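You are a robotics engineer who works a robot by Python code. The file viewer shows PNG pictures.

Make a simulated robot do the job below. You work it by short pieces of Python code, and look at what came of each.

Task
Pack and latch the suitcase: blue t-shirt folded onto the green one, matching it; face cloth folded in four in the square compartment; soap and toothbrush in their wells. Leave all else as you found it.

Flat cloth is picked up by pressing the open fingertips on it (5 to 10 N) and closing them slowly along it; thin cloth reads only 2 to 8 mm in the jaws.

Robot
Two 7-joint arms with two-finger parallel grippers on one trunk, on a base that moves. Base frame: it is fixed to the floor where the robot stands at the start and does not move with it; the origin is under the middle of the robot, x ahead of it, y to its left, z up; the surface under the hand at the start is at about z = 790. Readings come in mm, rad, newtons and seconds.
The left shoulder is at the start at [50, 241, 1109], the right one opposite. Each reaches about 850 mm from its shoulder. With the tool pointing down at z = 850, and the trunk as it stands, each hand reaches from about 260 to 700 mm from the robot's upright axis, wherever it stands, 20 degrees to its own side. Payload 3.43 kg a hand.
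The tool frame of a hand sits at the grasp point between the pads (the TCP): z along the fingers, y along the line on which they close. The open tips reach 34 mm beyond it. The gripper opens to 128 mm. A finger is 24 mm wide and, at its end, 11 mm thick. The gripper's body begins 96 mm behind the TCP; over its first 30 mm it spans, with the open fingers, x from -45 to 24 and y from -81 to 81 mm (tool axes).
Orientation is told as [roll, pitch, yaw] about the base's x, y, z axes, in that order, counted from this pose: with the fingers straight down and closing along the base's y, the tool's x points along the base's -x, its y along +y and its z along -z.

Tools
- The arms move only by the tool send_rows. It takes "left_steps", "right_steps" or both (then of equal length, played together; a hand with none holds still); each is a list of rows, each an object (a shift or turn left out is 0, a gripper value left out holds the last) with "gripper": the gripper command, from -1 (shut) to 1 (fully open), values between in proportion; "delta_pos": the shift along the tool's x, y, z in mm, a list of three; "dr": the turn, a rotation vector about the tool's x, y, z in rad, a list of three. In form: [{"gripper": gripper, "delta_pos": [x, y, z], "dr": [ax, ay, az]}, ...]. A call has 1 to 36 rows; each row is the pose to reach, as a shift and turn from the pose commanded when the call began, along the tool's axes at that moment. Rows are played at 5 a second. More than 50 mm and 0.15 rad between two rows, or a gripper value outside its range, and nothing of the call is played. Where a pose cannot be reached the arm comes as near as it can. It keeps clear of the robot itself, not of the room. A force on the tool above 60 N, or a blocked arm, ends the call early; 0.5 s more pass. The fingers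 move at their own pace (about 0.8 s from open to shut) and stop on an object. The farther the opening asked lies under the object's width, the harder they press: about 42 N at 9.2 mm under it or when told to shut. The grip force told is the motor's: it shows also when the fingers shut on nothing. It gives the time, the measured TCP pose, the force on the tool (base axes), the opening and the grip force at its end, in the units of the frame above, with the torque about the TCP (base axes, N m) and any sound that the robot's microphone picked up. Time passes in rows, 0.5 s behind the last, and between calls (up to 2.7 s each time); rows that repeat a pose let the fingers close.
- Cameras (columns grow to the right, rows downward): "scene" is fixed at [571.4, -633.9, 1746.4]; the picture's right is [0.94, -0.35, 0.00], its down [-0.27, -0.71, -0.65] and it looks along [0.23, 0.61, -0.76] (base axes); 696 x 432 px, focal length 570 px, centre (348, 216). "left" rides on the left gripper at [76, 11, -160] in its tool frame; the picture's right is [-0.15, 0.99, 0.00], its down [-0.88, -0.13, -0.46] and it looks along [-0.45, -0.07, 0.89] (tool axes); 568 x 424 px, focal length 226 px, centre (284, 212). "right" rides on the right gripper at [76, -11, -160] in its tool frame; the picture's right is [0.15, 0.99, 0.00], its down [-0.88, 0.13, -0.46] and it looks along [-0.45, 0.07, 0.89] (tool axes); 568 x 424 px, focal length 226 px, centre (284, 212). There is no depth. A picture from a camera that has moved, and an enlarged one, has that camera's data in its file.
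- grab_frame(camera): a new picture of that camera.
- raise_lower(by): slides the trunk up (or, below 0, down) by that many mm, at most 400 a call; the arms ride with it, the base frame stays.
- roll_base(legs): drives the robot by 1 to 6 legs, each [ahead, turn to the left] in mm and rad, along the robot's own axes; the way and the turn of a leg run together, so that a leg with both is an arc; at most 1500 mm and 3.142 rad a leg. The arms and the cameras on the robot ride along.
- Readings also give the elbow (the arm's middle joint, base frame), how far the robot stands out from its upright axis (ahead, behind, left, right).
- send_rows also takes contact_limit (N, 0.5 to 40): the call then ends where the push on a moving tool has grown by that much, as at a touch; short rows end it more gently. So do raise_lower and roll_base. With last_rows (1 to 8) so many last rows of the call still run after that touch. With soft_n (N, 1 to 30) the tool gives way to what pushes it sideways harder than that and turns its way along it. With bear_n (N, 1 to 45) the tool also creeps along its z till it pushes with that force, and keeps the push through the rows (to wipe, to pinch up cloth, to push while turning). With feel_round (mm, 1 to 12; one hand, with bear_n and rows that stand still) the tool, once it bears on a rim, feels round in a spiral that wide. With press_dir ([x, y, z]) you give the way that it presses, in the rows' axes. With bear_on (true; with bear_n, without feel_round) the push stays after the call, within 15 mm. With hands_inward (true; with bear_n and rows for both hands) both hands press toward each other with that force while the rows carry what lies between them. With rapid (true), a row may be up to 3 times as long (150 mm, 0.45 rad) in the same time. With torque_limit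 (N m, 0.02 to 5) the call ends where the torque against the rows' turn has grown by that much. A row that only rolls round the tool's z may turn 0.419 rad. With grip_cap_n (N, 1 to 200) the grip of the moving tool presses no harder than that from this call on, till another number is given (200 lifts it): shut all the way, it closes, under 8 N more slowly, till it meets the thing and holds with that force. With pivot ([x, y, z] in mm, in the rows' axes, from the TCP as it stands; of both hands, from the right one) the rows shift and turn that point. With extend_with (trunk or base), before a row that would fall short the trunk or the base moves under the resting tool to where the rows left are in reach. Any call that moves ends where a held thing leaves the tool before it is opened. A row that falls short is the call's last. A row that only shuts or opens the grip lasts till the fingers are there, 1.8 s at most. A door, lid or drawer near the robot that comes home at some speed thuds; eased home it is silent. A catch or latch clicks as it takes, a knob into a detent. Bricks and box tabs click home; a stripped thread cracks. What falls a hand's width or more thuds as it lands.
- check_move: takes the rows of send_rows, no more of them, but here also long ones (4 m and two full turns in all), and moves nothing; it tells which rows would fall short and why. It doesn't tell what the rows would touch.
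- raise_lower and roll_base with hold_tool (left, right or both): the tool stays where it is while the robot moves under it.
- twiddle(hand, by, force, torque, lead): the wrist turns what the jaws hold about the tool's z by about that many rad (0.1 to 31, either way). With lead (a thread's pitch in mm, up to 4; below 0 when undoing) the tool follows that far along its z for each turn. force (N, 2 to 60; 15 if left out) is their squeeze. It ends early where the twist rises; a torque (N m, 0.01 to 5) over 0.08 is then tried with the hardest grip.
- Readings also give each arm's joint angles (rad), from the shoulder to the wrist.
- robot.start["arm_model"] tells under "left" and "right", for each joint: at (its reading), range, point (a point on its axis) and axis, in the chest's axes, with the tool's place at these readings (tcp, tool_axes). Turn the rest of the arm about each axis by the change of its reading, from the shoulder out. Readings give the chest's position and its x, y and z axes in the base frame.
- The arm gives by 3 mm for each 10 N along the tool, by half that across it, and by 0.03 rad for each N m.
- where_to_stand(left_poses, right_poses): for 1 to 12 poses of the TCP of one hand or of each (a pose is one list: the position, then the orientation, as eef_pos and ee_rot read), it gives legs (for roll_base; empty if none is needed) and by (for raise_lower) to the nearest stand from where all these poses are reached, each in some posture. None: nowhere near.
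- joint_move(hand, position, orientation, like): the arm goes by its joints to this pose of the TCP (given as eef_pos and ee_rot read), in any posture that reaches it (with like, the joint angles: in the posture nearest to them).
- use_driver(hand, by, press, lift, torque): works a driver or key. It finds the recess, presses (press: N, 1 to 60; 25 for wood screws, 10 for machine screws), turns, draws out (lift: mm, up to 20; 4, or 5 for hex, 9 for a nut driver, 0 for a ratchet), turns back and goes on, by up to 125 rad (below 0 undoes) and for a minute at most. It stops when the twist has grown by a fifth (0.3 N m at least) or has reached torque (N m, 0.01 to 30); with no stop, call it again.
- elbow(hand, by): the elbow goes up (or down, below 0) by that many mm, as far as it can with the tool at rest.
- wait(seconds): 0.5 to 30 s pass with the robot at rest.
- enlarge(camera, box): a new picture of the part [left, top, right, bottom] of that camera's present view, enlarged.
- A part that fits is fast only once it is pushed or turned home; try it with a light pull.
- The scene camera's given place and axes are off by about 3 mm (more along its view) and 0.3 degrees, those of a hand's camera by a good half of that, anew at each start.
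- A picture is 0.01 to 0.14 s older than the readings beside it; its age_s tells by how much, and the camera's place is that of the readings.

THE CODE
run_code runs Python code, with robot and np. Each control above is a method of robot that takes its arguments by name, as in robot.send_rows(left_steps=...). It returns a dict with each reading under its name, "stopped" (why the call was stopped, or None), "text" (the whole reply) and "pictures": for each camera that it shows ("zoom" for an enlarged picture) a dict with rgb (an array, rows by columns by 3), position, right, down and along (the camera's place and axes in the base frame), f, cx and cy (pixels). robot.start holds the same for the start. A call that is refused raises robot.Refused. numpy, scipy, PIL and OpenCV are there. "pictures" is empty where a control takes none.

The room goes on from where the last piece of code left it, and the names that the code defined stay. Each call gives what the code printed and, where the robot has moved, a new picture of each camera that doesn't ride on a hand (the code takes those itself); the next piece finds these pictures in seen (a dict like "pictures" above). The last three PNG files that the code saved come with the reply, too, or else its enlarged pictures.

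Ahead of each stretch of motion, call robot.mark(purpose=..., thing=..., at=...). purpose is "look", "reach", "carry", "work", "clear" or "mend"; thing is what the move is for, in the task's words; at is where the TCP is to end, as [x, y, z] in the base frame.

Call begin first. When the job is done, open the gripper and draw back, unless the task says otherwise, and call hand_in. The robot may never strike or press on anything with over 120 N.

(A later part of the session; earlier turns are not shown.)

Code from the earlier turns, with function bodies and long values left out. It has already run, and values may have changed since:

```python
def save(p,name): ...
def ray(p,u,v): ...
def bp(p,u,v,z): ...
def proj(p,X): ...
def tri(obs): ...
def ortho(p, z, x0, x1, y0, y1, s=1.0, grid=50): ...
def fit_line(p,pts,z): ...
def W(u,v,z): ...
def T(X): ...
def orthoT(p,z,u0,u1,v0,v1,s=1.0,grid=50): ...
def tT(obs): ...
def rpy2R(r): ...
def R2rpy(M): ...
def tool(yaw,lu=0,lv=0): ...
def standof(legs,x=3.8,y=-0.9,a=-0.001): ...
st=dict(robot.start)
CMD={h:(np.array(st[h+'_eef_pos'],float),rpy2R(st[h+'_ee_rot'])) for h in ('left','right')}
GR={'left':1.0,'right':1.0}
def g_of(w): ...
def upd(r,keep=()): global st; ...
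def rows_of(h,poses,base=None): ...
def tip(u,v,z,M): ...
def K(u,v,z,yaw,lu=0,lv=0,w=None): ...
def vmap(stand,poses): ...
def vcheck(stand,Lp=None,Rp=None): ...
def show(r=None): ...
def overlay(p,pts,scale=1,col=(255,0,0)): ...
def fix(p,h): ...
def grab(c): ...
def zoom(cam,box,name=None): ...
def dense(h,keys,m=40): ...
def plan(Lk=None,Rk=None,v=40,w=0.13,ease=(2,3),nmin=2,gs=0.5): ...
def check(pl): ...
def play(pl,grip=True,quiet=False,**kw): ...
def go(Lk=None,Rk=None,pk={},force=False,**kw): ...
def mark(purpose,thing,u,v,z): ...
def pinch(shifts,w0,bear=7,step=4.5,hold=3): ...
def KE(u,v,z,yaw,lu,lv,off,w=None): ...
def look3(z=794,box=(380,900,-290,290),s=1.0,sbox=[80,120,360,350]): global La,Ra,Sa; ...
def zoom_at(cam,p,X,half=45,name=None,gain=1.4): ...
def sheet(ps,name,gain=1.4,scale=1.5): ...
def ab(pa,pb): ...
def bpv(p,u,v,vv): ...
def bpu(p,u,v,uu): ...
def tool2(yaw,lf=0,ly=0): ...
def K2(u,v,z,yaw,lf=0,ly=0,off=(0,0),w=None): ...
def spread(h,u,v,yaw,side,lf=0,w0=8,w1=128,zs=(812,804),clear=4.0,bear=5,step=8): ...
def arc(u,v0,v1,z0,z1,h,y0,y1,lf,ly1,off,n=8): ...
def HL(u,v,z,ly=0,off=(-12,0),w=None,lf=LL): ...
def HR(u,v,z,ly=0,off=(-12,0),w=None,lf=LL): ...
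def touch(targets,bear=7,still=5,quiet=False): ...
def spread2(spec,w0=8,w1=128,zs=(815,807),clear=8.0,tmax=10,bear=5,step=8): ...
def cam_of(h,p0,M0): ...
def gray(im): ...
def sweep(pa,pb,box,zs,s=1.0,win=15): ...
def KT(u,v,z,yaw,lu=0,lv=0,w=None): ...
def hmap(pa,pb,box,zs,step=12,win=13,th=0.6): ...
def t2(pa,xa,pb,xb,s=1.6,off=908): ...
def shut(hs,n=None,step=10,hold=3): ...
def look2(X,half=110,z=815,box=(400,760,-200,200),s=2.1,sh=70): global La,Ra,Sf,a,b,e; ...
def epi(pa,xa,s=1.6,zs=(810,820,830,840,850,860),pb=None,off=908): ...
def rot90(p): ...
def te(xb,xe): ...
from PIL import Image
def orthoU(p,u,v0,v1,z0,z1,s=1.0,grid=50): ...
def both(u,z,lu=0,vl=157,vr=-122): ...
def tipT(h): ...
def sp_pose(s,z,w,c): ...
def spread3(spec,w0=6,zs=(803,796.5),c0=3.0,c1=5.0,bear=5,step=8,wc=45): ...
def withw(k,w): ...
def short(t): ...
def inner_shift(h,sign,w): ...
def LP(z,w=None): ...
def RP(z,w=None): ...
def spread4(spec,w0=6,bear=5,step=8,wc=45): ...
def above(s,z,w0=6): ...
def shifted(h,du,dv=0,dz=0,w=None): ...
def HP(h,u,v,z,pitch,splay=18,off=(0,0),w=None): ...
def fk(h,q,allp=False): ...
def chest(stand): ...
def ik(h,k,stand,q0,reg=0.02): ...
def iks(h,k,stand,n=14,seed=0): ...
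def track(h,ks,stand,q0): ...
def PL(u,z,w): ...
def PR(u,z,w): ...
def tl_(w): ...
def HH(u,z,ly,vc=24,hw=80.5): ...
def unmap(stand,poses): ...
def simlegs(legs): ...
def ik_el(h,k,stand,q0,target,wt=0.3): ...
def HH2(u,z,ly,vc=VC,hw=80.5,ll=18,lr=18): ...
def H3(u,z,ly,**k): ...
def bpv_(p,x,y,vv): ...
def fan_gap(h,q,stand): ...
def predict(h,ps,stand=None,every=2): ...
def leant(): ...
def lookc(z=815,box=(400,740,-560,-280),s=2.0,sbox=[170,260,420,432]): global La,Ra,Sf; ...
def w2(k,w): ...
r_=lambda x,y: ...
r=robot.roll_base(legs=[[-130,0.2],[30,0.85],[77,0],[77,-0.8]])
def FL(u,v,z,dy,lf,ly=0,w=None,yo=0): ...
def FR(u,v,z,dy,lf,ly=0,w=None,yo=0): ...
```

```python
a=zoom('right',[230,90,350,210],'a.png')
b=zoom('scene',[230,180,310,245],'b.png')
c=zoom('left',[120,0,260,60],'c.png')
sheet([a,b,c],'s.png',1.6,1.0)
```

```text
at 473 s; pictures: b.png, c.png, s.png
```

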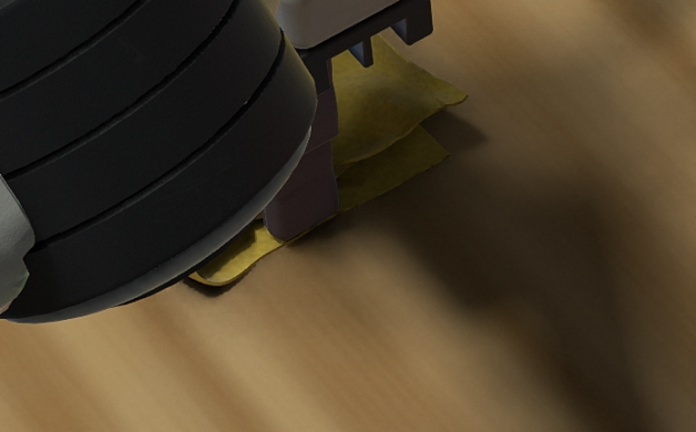

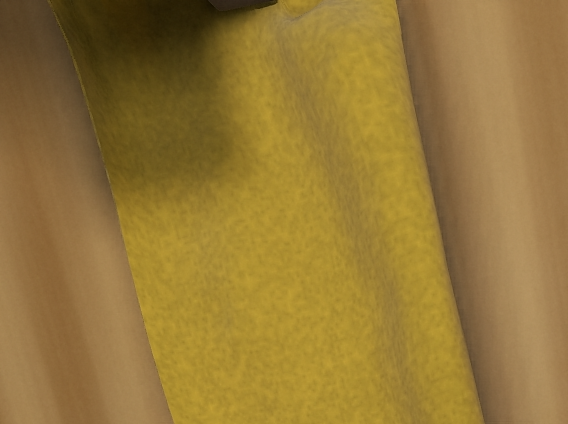

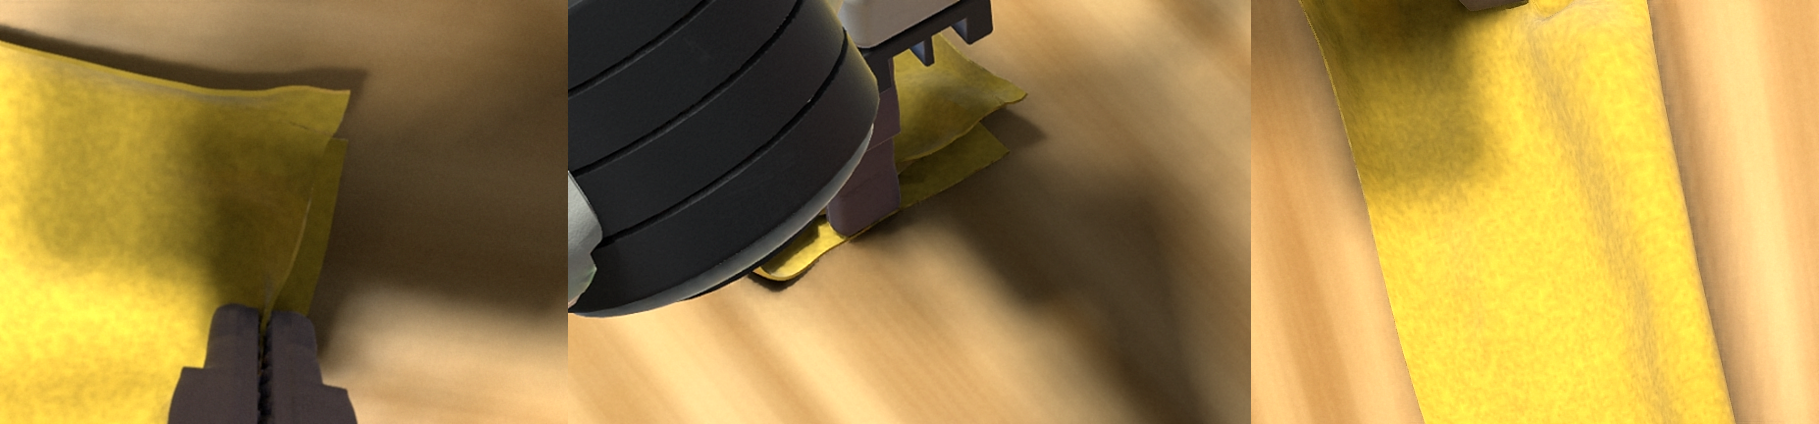

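View /workdir/runs/start0/o2.png

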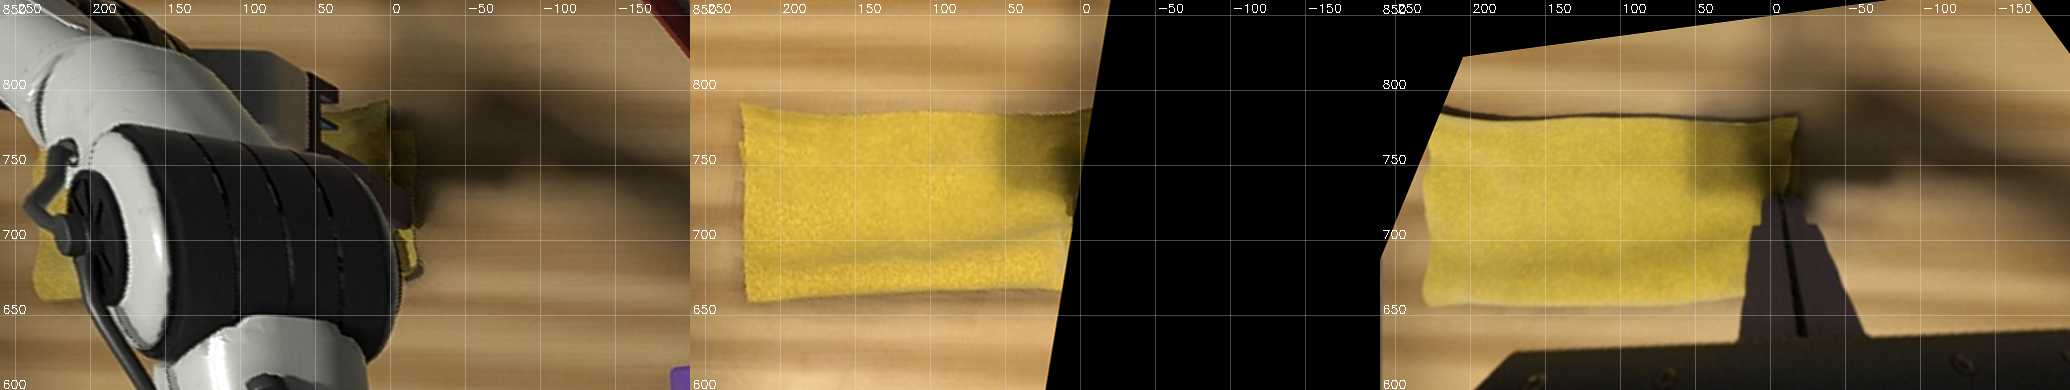

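```python
print([k for k in st if 'right' in k])
p0,M0=CMD['right']; w_=1.8
pu,pv,pz=T(p0+M0@np.array([0,w_/2+11,34.])); print(pu,pv,pz, T(M0[:,1]), st.get('right_ft_torque'))
def ope(w,c,z=pz): return K2(pu,pv,z,-180,0,np.degrees(np.arcsin(c/(w+11))),(0,w/2+11))
ws=[10,18,26,34,34,34,34,34,34,34]; cs=[1.6,2.8,3.8,4.2,4.2,2.6,1.4,0.9,0.9,0.9]
ps=[]
for i,(w,c) in enumerate(zip(ws,cs)):
    wl=ws[i-1] if i else w_
    k_=ope(wl,c*(wl+11)/(w+11)); ps.append((k_[0],k_[1],g_of(w)))
mark('mend','face cloth',717,8,824)
r=robot.send_rows(right_steps=rows_of('right',ps),bear_n=7); GR['right']=g_of(34); upd(r,keep=['left']); show(r)
print(r['text'])
a=zoom('right',[210,90,370,210],'a.png')
b=zoom('scene',[225,175,305,240],'b.png')
sheet([a,b],'s.png',1.6,1.3)
```

```text
['right_eef_pos', 'right_ee_rot', 'right_ft_force', 'right_mean force', 'right_moment', 'right_gripper_width', 'right_finger_force', 'right_joint angles', 'right_elbow', "right joints allow a turn about the tool's z of"]
717.6475699746622 -20.270680745682256 791.8380025032022 [-0.  -1.  -0.1] None
Traceback (most recent call last):
  File "code160", line 10, in <module>
    k_=ope(wl,c*(wl+11)/(w+11)); ps.append((k_[0],k_[1],g_of(w)))
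  File "code160", line 5, in ope
    def ope(w,c,z=pz): return K2(pu,pv,z,-180,0,np.degrees(np.arcsin(c/(w+11))),(0,w/2+11))
                              ~~^^^^^^^^^^^^^^^^^^^^^^^^^^^^^^^^^^^^^^^^^^^^^^^^^^^^^^^^^^^
  File "code26", line 6, in K2
    M=tool2(yaw,lf,ly); return (W(u,v,z)-M@np.array([off[0],off[1],34.]),M,None if w is None else g_of(w))
  File "code26", line 4, in tool2
    return Rz(TH+np.radians(yaw))@Ro.from_rotvec([0,np.radians(lf),0]).as_matrix()@Ro.from_rotvec([-np.radians(ly),0,0]).as_matrix()@R0
           ~~^^^^^^^^^^^^^^^^^^^^
TypeError: 'NoneType' object is not callable
at 473 s; pictures: none, as the robot has not moved
```

```python
def Rz(a): return np.array([[np.cos(a),-np.sin(a),0],[np.sin(a),np.cos(a),0],[0,0,1.]])
k_=K2(717.7,-8.4,792.4,-180,0,3); print(k_[0]-CMD['right'][0], np.abs(k_[1]-CMD['right'][1]).max(), st['right_moment'])
assert np.linalg.norm(k_[0]-CMD['right'][0])<2
ps=[]
for i,(w,c) in enumerate(zip(ws,cs)):
    wl=ws[i-1] if i else w_
    k_=ope(wl,c*(wl+11)/(w+11)); ps.append((k_[0],k_[1],g_of(w)))
mark('mend','face cloth',717,8,824)
r=robot.send_rows(right_steps=rows_of('right',ps),bear_n=7); GR['right']=g_of(34); upd(r,keep=['left']); show(r)
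print(T(r['right_moment']*np.array(1000.)), T(CMD['right'][1][:,1]*100))
za=zoom('right',[210,90,370,210],'a.png')
zb=zoom('scene',[225,175,305,240],'b.png')
sheet([za,zb],'s.png',1.6,1.3)
```

```text
[ 0.2  0.  -0. ] 0.005236640897376072 [-0.12, -0.18, -0.11]
t 474.7 stopped None base [203.6 -10.9] -0.6 chest z 1112.9
  left tip [599.2 260.  976.5] z [0.01, -0.17, -0.98] y [-1.0, 0.0, -0.01] w 40.9 gf 0.2 F [ 1.5  0.7 -0.5] elb [ 396.7  506.4 1141. ] q [1.74, 1.15, -1.34, 1.95, -1.24, 1.76, -0.69]
  right tip [717.3   6.7 791.8] z [0.01, 0.01, -1.0] y [-0.0, -1.0, -0.01] w 33.9 gf 0.4 F [ 0.2 -1.5  6.9] elb [ 554.8 -228.5 1165. ] q [1.77, -0.02, -2.1, 1.15, -1.14, 1.18, 1.03]
  > left_mean force: [1.21, 1.14, -0.52]
  > right_mean force: [0.75, -0.99, 6.29]
[-25.9  50.3  30. ] [  -0.1 -100.    -1.4]
at 475 s; pictures: scene, a.png, b.png, s.png
```

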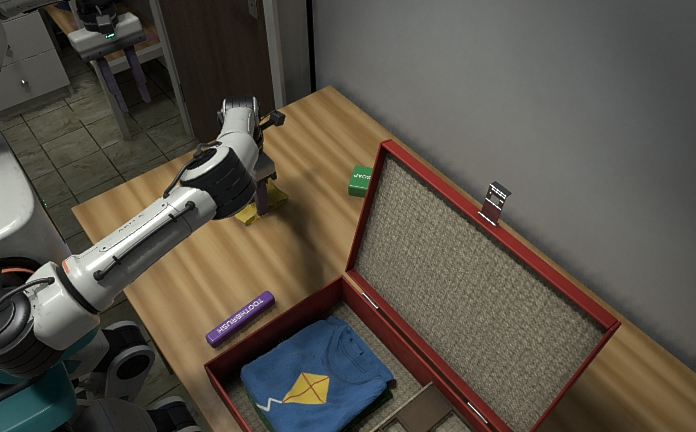

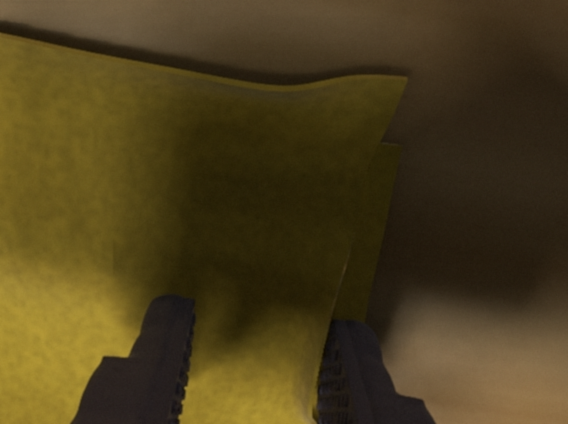

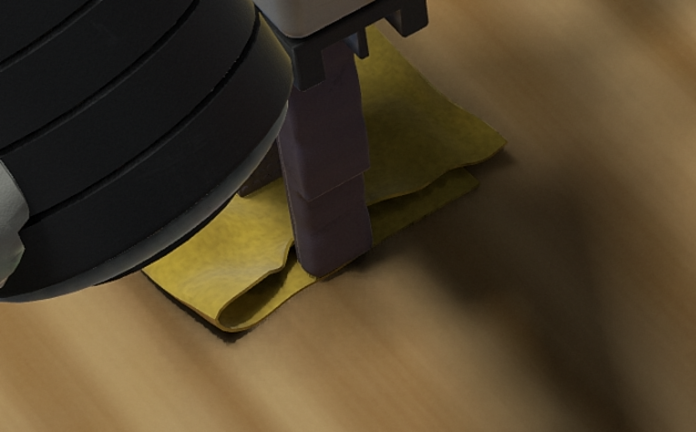

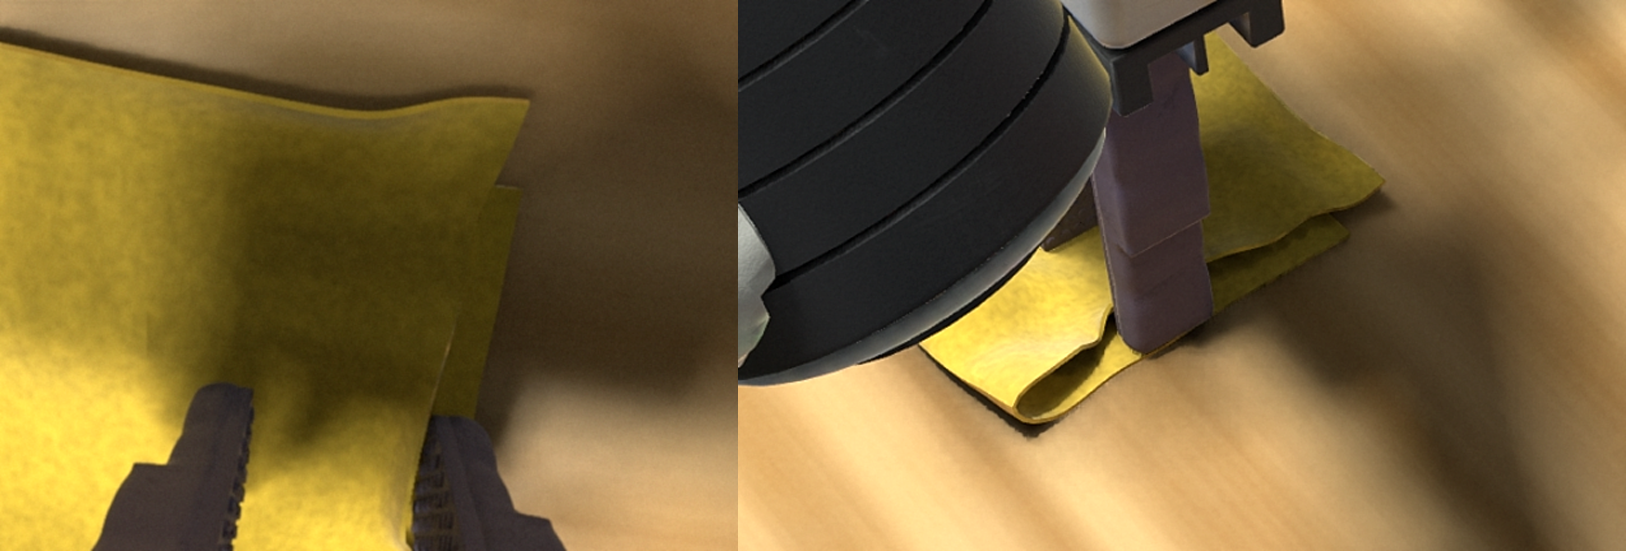

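```python
p0,M0=CMD['right']
iu,iv,iz=T(p0+M0@np.array([0,-17,34.])); print(iu,iv,iz)
def clo(w,c): return K2(iu,iv,iz,-180,0,np.degrees(np.arcsin(c/(w+11))),(0,-w/2))
ws=[30,26,22,18,18]; ps=[]
for i,w in enumerate(ws):
    wl=(w+(ws[i-1] if i else 34))/2
    k_=clo(wl,0.8); ps.append((k_[0],k_[1],g_of(w)))
mark('work','face cloth',717,22,824)
r=robot.send_rows(right_steps=rows_of('right',ps),bear_n=8); GR['right']=g_of(18); upd(r,keep=['left']); show(r)
print(T(r['right_moment']*np.array(1000.)), T(CMD['right'][1][:,1]*100))
za=zoom('right',[210,90,370,210],'a.png')
zb=zoom('scene',[225,175,305,240],'b.png')
sheet([za,zb],'s.png',1.6,1.3)
La=grab('left'); Image.fromarray(orthoT(La,793,600,860,-60,260,2)).save('o2.png')
```

```text
717.3437170927093 23.73252580111088 792.0417461535559
t 476.0 stopped None base [203.6 -10.9] -0.6 chest z 1112.9
  left tip [599.1 260.1 976.6] z [0.01, -0.17, -0.98] y [-1.0, 0.0, -0.01] w 40.9 gf 0.0 F [ 1.1  0.5 -0.3] elb [ 396.7  506.4 1141. ] q [1.74, 1.15, -1.34, 1.95, -1.24, 1.76, -0.69]
  right tip [718.4  13.6 791.9] z [0.0, 0.02, -1.0] y [-0.0, -1.0, -0.02] w 18.5 gf 0.9 F [ 0.1 -2.4  8.7] elb [ 555.1 -224.4 1163. ] q [1.76, -0.03, -2.09, 1.13, -1.13, 1.18, 1.02]
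[-322.7    8.5  -70. ] [  -0.3 -100.    -2.4]
at 476 s; pictures: scene, b.png, s.png, o2.png
```

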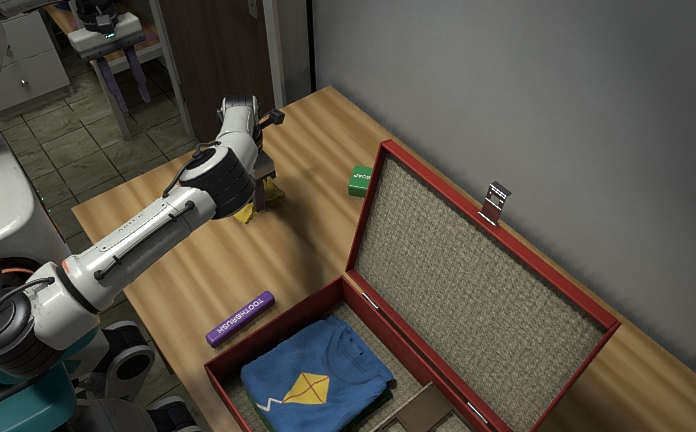

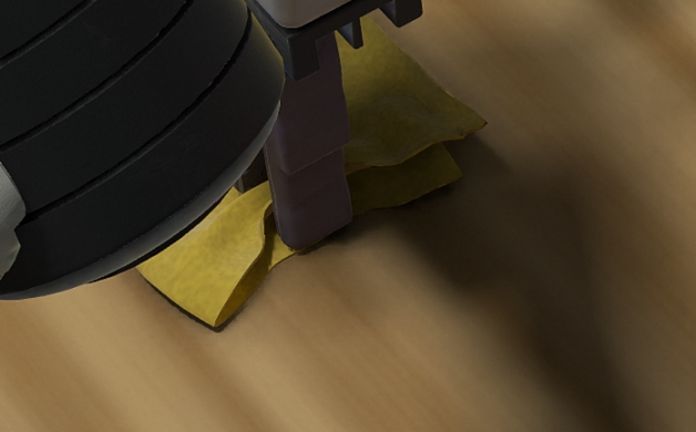

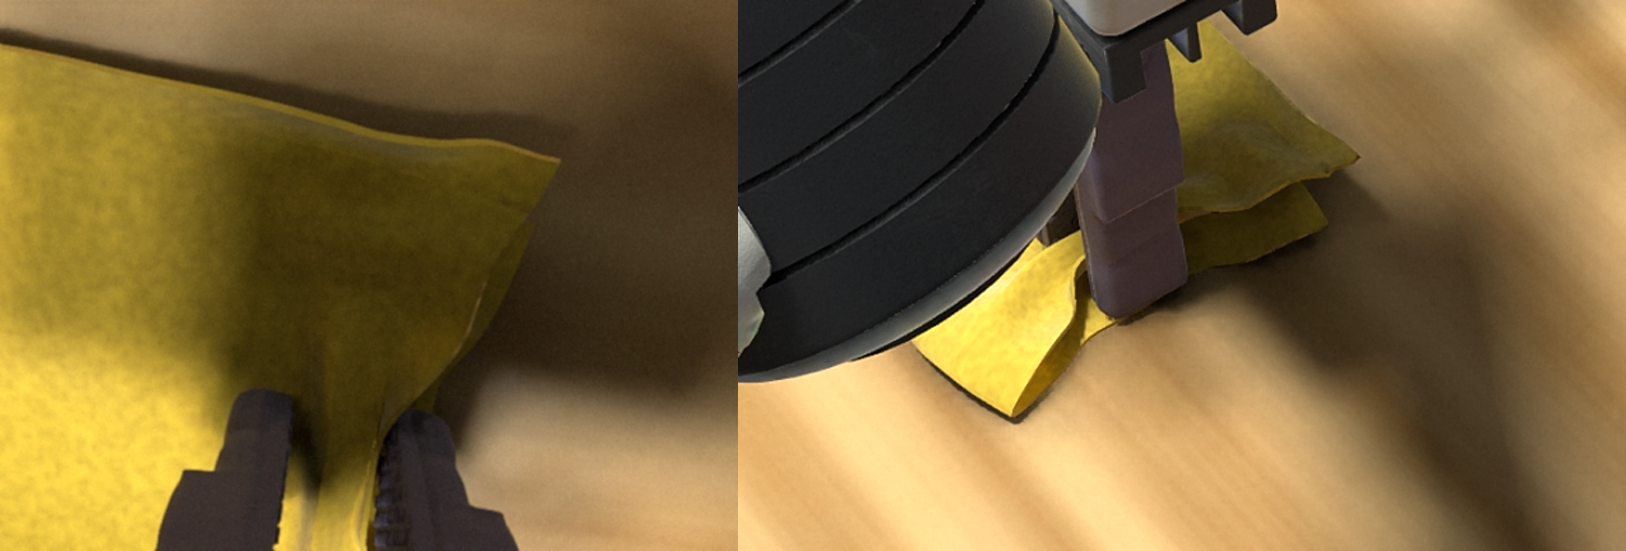

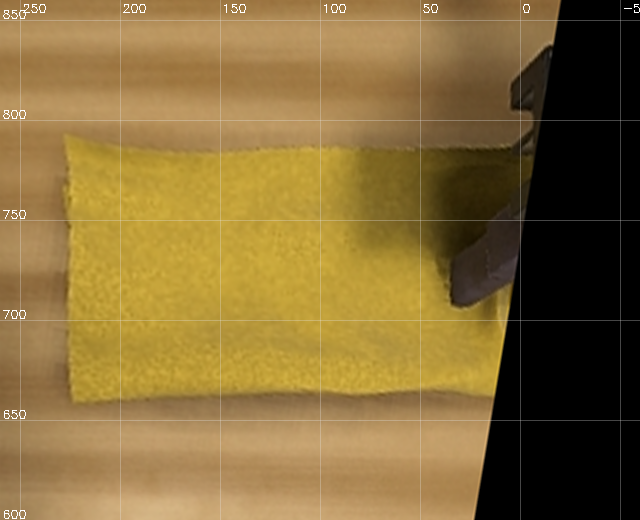

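```python
p0,M0=CMD['right']
iu,iv,iz=T(p0+M0@np.array([0,-9.25,34.])); print(iu,iv,iz)
ws=[14,9.5,5,0,0,0,0]; ps=[]
for i,w in enumerate(ws):
    wl=max(4,(w+(ws[i-1] if i else 18.5))/2)
    k_=clo(wl,0.75); ps.append((k_[0],k_[1],g_of(w)))
r=robot.send_rows(right_steps=rows_of('right',ps),bear_n=8); GR['right']=-1.0; upd(r,keep=['left']); show(r)
za=zoom('right',[210,90,370,210],'a.png')
zb=zoom('scene',[225,175,305,240],'b.png')
sheet([za,zb],'s.png',1.6,1.3)
La=grab('left'); Image.fromarray(orthoT(La,793,600,860,-60,260,2)).save('o2.png')
```

```text
718.401948600397 22.88261996341976 792.1318377550439
t 477.6 stopped None base [203.6 -10.9] -0.6 chest z 1112.8
  left tip [599.1 260.  976.5] z [0.01, -0.17, -0.98] y [-1.0, 0.0, -0.01] w 40.9 gf 0.0 F [ 1.7 -0.   0. ] elb [ 396.7  506.4 1141. ] q [1.74, 1.15, -1.34, 1.95, -1.24, 1.76, -0.69]
  right tip [718.   21.6 792. ] z [-0.0, 0.05, -1.0] y [-0.0, -1.0, -0.05] w 4.5 gf 8.1 F [ 0.4 -2.4  7.7] elb [ 555.1 -224.4 1160. ] q [1.75, -0.03, -2.08, 1.12, -1.13, 1.17, 1.01]
  > left_mean force: [1.52, 0.56, -0.06]
  > right_mean force: [0.97, -2.3, 8.1]
at 478 s; pictures: scene, b.png, s.png, o2.png
```

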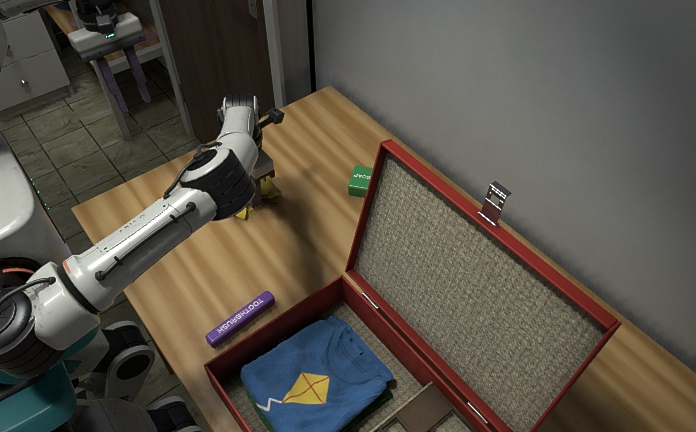

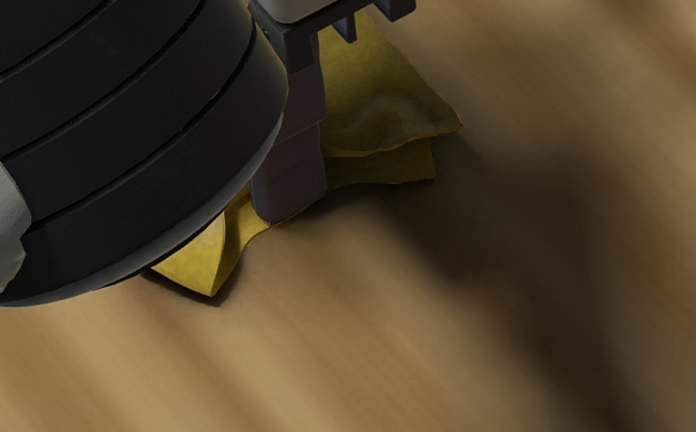

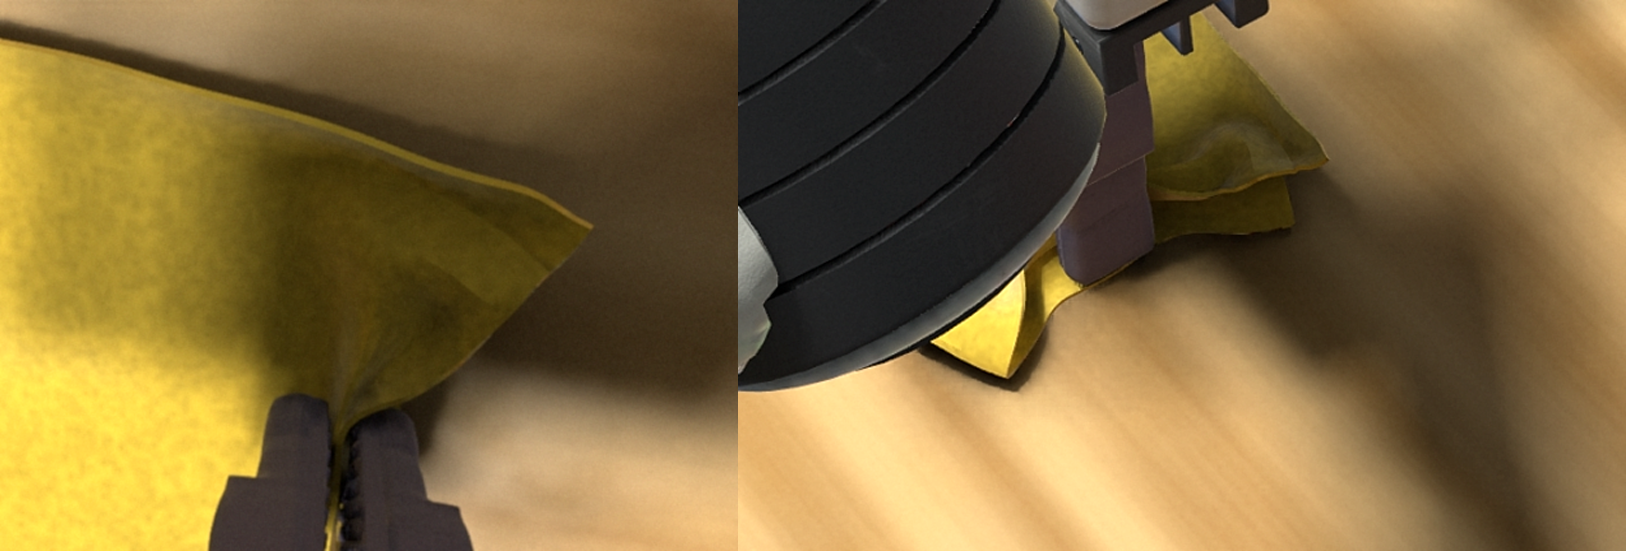

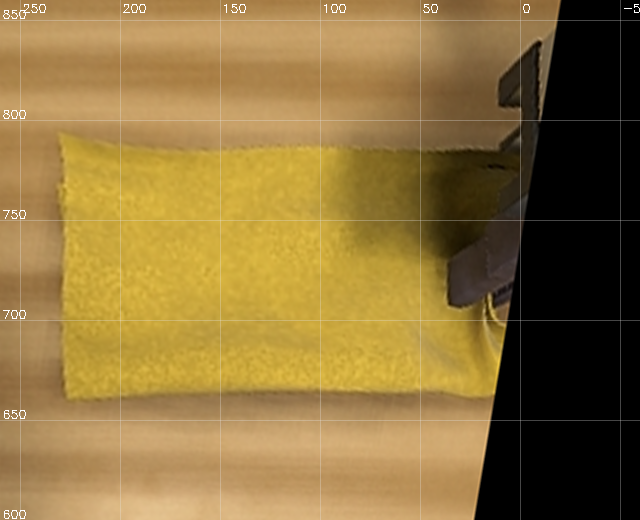

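```python
print(g_of(0))
r=robot.send_rows(right_steps=[{'gripper':-1}]); upd(r,keep=CMD.keys()); print(r['right_gripper_width'],r['right_finger_force'])
mark('work','face cloth',718,-100,836)
go(None,[K2(718,12,799,-180,0,3),K2(718,-40,801,-180,0,3),K2(718,-100,802,-180,0,3)],pk=dict(v=22,ease=(2,2)))
look3(z=793,box=(600,860,-200,200),s=1.6)
Image.open('o2.png').save('o4.png')
```

```text
-1.0
4.5 8.0
8 rows; every row is in reach
t 480.1 stopped None base [203.6 -10.9] -0.6 chest z 1112.8
  left tip [599.6 260.1 976.3] z [0.01, -0.17, -0.98] y [-1.0, -0.0, -0.01] w 40.9 gf 0.0 F [1.4 0.1 0.3] elb [ 396.7  506.4 1141. ] q [1.74, 1.15, -1.34, 1.95, -1.24, 1.76, -0.69]
  right tip [717.7 -99.4 798.2] z [-0.0, 0.06, -1.0] y [0.0, -1.0, -0.06] w 4.5 gf 7.8 F [ 0.4 -0.2  1.2] elb [ 541.6 -332.4 1180. ] q [1.83, 0.32, -2.12, 1.42, -1.19, 1.12, 0.93]
at 480 s; pictures: scene, o2.png, o3.png, o4.png
```

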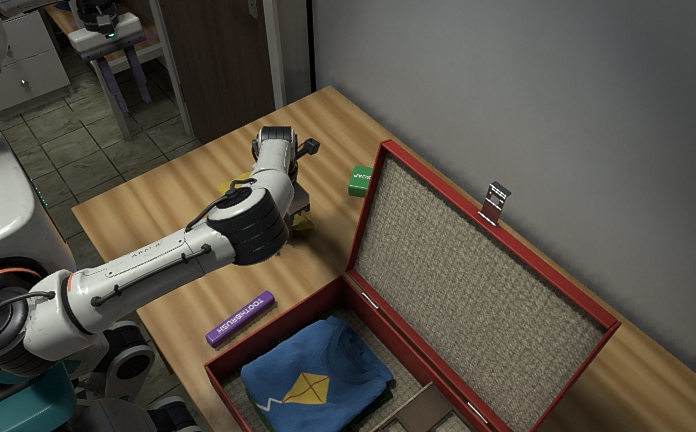

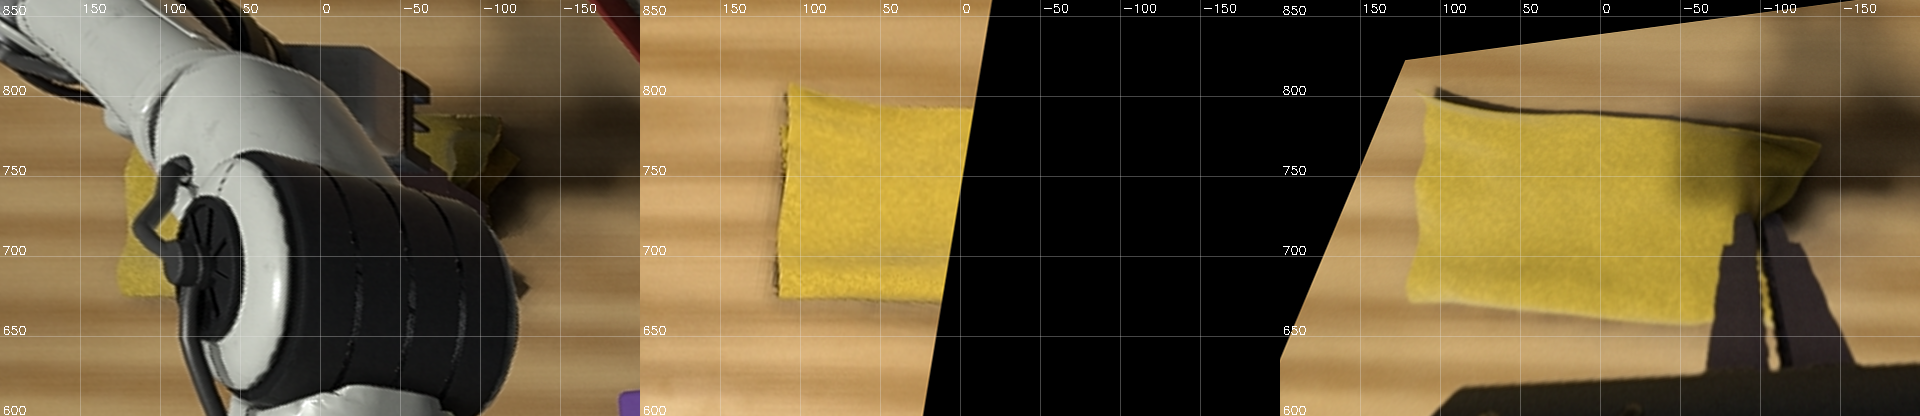

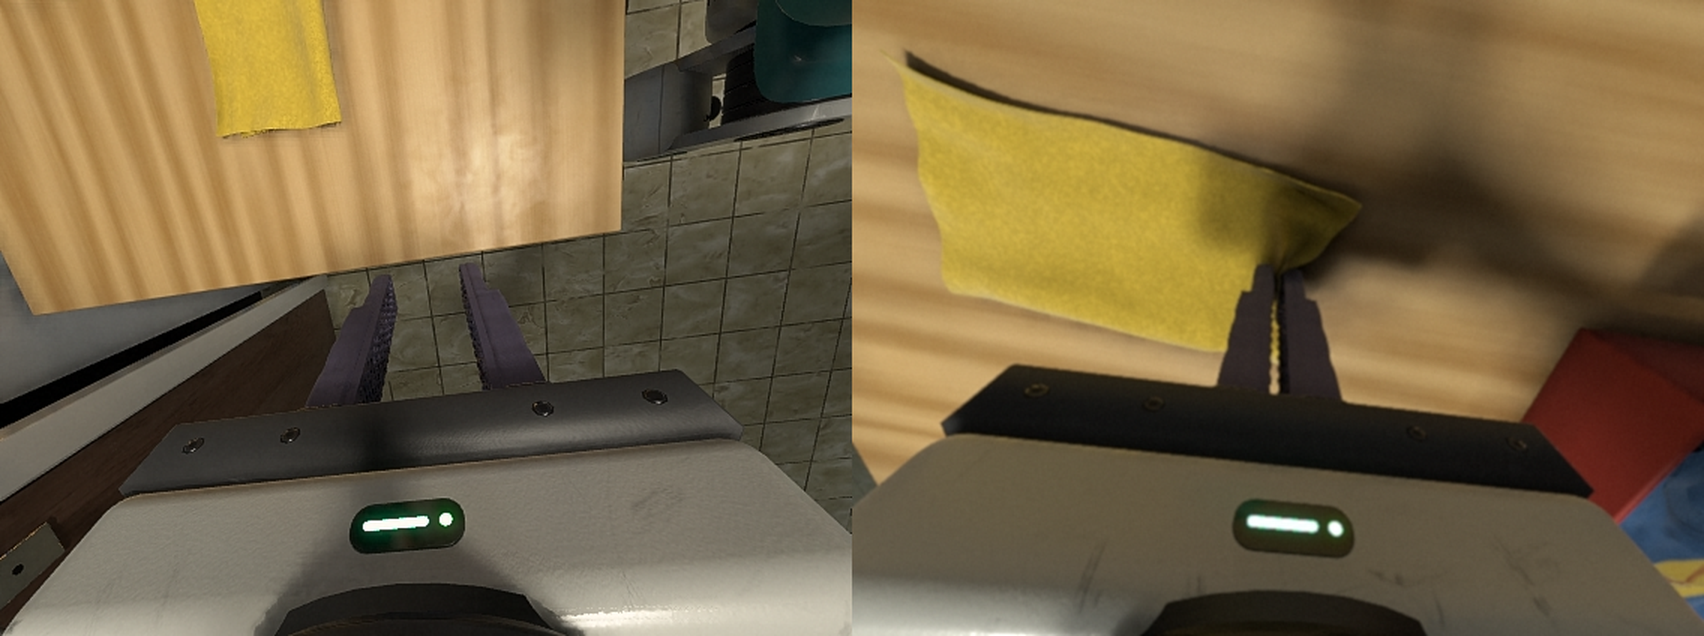

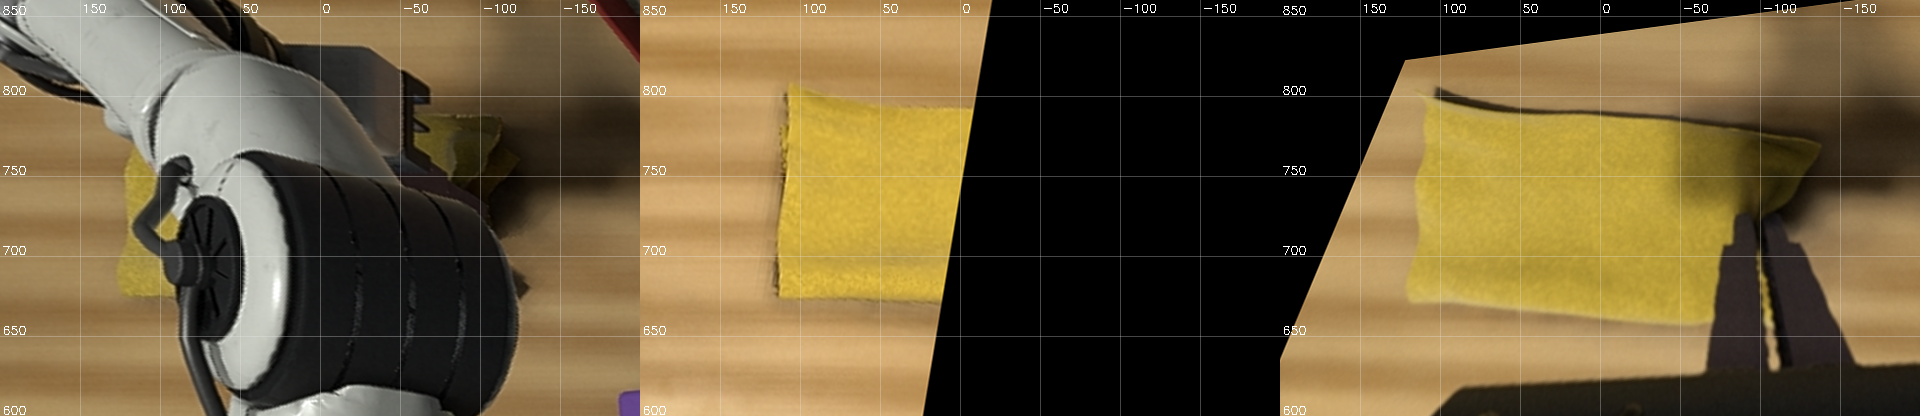

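```python
import linecache,re
hits=[]
for k,vv in linecache.cache.items():
    if k.startswith('code') and len(vv)>2:
        for ln in vv[2]:
            if 'grip_cap' in ln: hits.append((k,ln.strip()[:200]))
print(hits[-6:])
print(st['text'])
za=zoom('right',[210,90,370,210],'a.png')
zb=zoom('scene',[255,195,335,260],'b.png')
sheet([za,zb],'s.png',1.6,1.3)
```

```text
[('code165', "if 'grip_cap' in ln: hits.append((k,ln.strip()[:200]))")]
t: 480.1
left_eef_pos: [490.1, 435.7, 1009.8]
left_ee_rot: [-0.007, 0.175, 1.88]
left_ft_force: [1.3, 0.5, 0.3]
left_moment: [-0.3, 0.12, -0.1]
left_gripper_width: 40.9
left_finger_force: 0.0
left_joint angles: [1.738, 1.148, -1.34, 1.948, -1.244, 1.761, -0.693]
left_elbow: [224.0, 603.0, 1141.0]
right_eef_pos: [714.6, 121.5, 832.1]
right_ee_rot: [-0.061, 0.0, -2.831]
right_ft_force: [0.5, -0.1, 1.2]
right_moment: [-0.22, 0.27, -0.01]
right_gripper_width: 4.5
right_finger_force: 7.8
right_joint angles: [1.833, 0.316, -2.122, 1.417, -1.187, 1.115, 0.934]
right_elbow: [617.0, -152.0, 1180.0]
right joints allow a turn about the tool's z of: [2.269, -3.84]
trunk travel left (down, up): [-284.0, 117.0]
robot x, y, heading: [197.3, 51.5, 0.299]
stands out: [620.0, 280.0, 580.0, 390.0]
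chest position: [194.0, 53.4, 1112.8]
chest axes: [[0.9548, 0.2974, 0.0], [-0.2974, 0.9548, 0.0], [0.0, 0.0, 1.0]]
stops so far: 1
at 480 s; pictures: a.png, b.png, s.png
```

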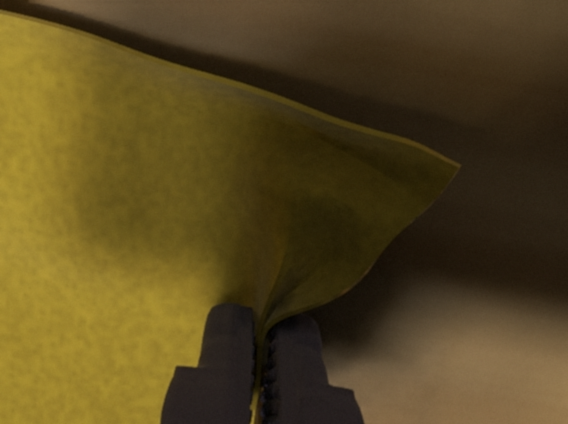

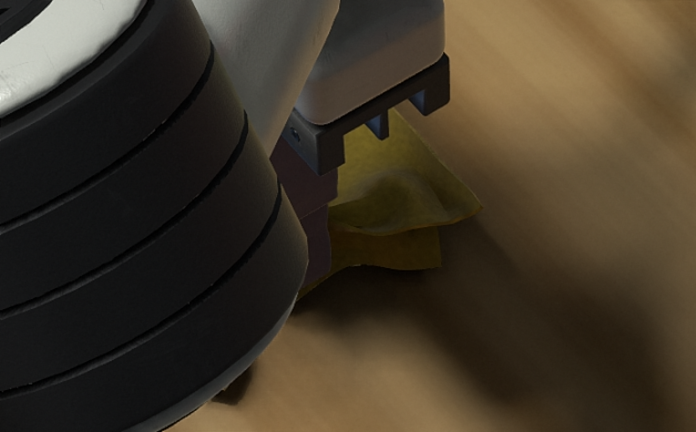

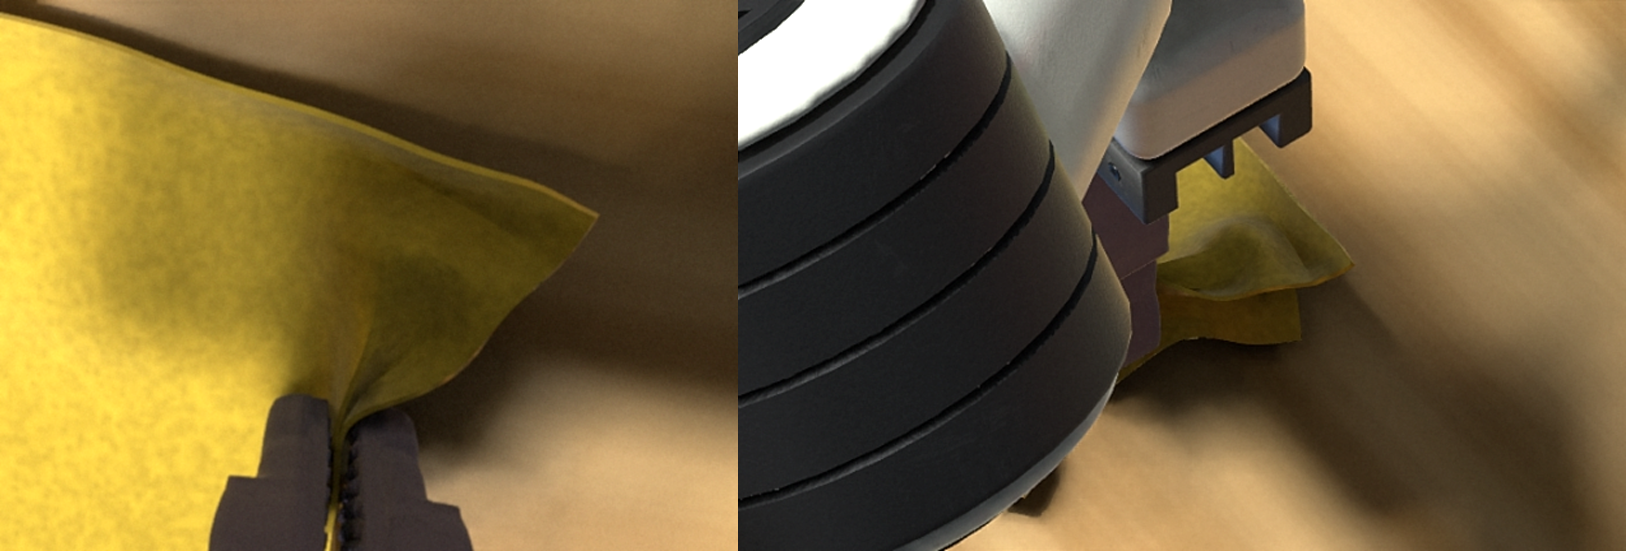

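```python
mark('work','face cloth',726,-70,905)
ks=[K2(718,-130,803,-180,0,3),K2(718,-156,809,-180,0,2),K2(719,-158,830,-181,1,-2),K2(720,-140,853,-181,2,-7),K2(722,-110,868,-182,3,-12),K2(724,-80,872,-183,4,-17)]
go(None,ks,pk=dict(v=20,ease=(2,2)),grip_cap_n=200)
look3(z=793,box=(600,860,-200,200),s=1.6,sbox=[200,130,380,270])
Image.open('z1.png').save('z4.png')
```

```text
11 rows; every row is in reach
t 482.8 stopped None base [203.6 -10.9] -0.6 chest z 1112.4
  left tip [599.6 260.2 976.3] z [0.01, -0.17, -0.98] y [-1.0, 0.0, -0.01] w 40.9 gf 0.2 F [0.7 0.1 0.1] elb [ 396.7  506.4 1141. ] q [1.74, 1.15, -1.34, 1.95, -1.24, 1.76, -0.69]
  right tip [723.6 -79.1 867.6] z [0.05, -0.29, -0.96] y [-0.06, -0.96, 0.29] w 4.5 gf 7.1 F [0.6 0.8 0.2] elb [ 539.6 -230.  1220. ] q [1.96, -0.02, -2.15, 1.22, -1.17, 1.44, 1.1]
at 483 s; pictures: scene, o2.png, o3.png, z4.png
```

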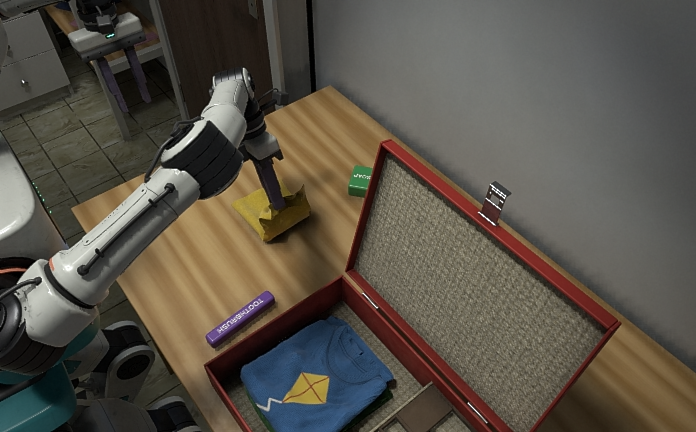

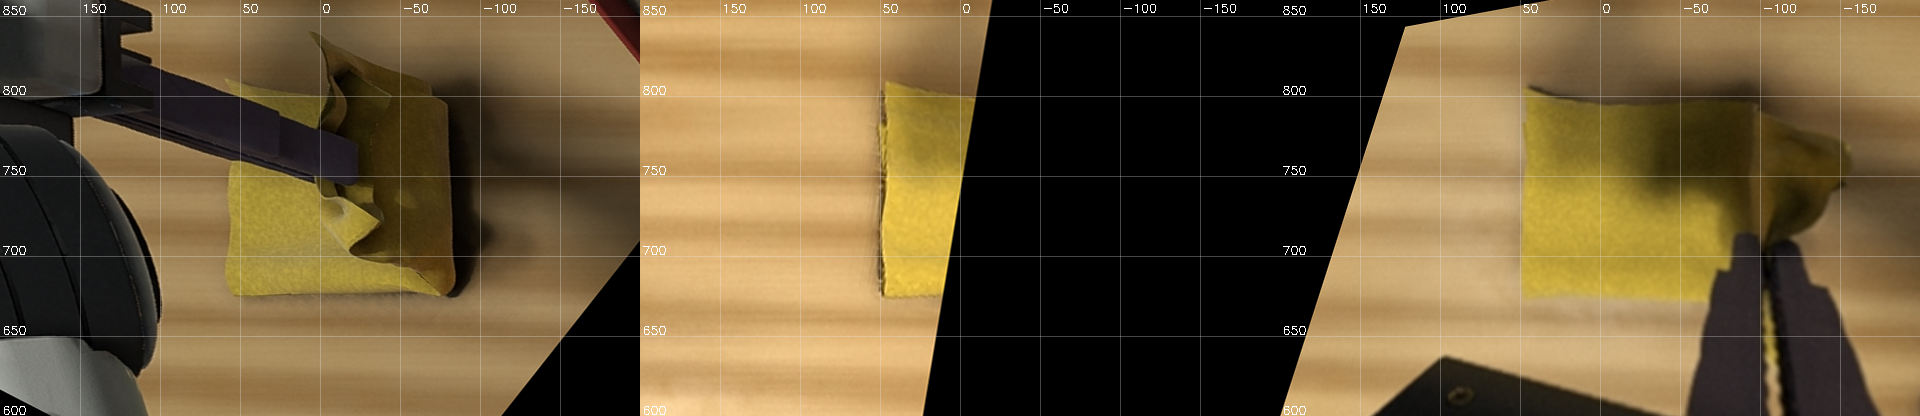

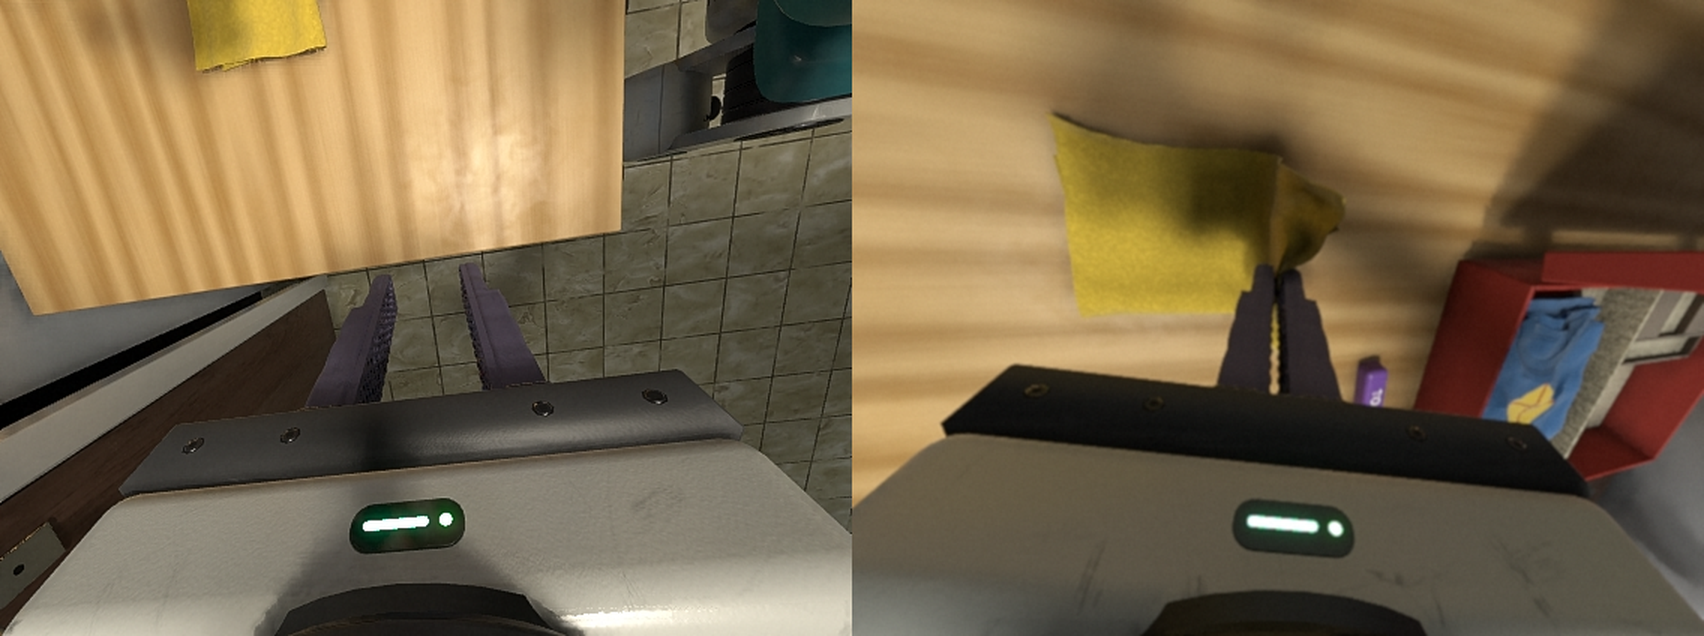

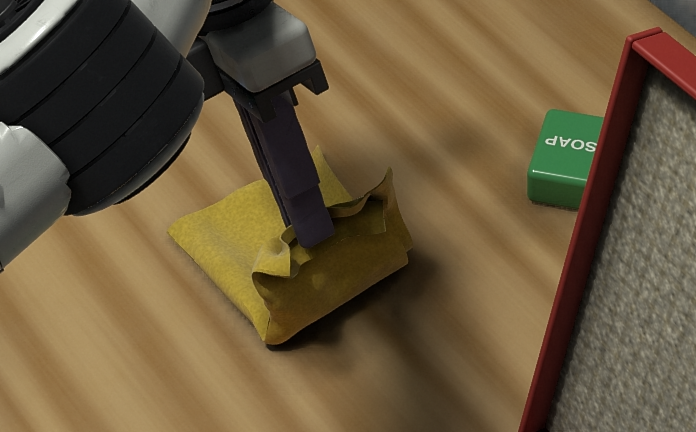

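```python
mark('work','face cloth',730,25,832)
ks=[K2(727,-50,864,-183,4,-22),K2(730,-22,846,-183,4,-27),K2(733,-2,823,-183,4,-31),K2(734,8,806,-183,4,-33)]
go(None,ks,pk=dict(v=18,ease=(1,2)))
look3(z=795,box=(640,860,-140,120),s=2.4,sbox=[205,150,325,255])
Image.open('z1.png').save('z4.png')
```

```text
9 rows; right hand would fall short: row 5, 6, 7, 8, 9 (row 5: the arm would meet the robot's body; short by 13.0 mm and 0.035 rad; no clear posture reaches the last pose from here; it does with the base 200.0 mm ahead and 0.0 to the left; it does with the tool turned by [0.506, 0.14, 0.035] rad about the base axes; with extend_with the robot looks for a place from which the rows are in reach)
Traceback (most recent call last):
  File "code167", line 4, in <module>
    go(None,ks,pk=dict(v=18,ease=(1,2)))
    ~~^^^^^^^^^^^^^^^^^^^^^^^^^^^^^^^^^^
  File "code12", line 64, in go
    if 'every row is in reach' not in t and not force: raise RuntimeError('not played')
                                                       ^^^^^^^^^^^^^^^^^^^^^^^^^^^^^^^^
RuntimeError: not played
at 483 s; pictures: scene
```

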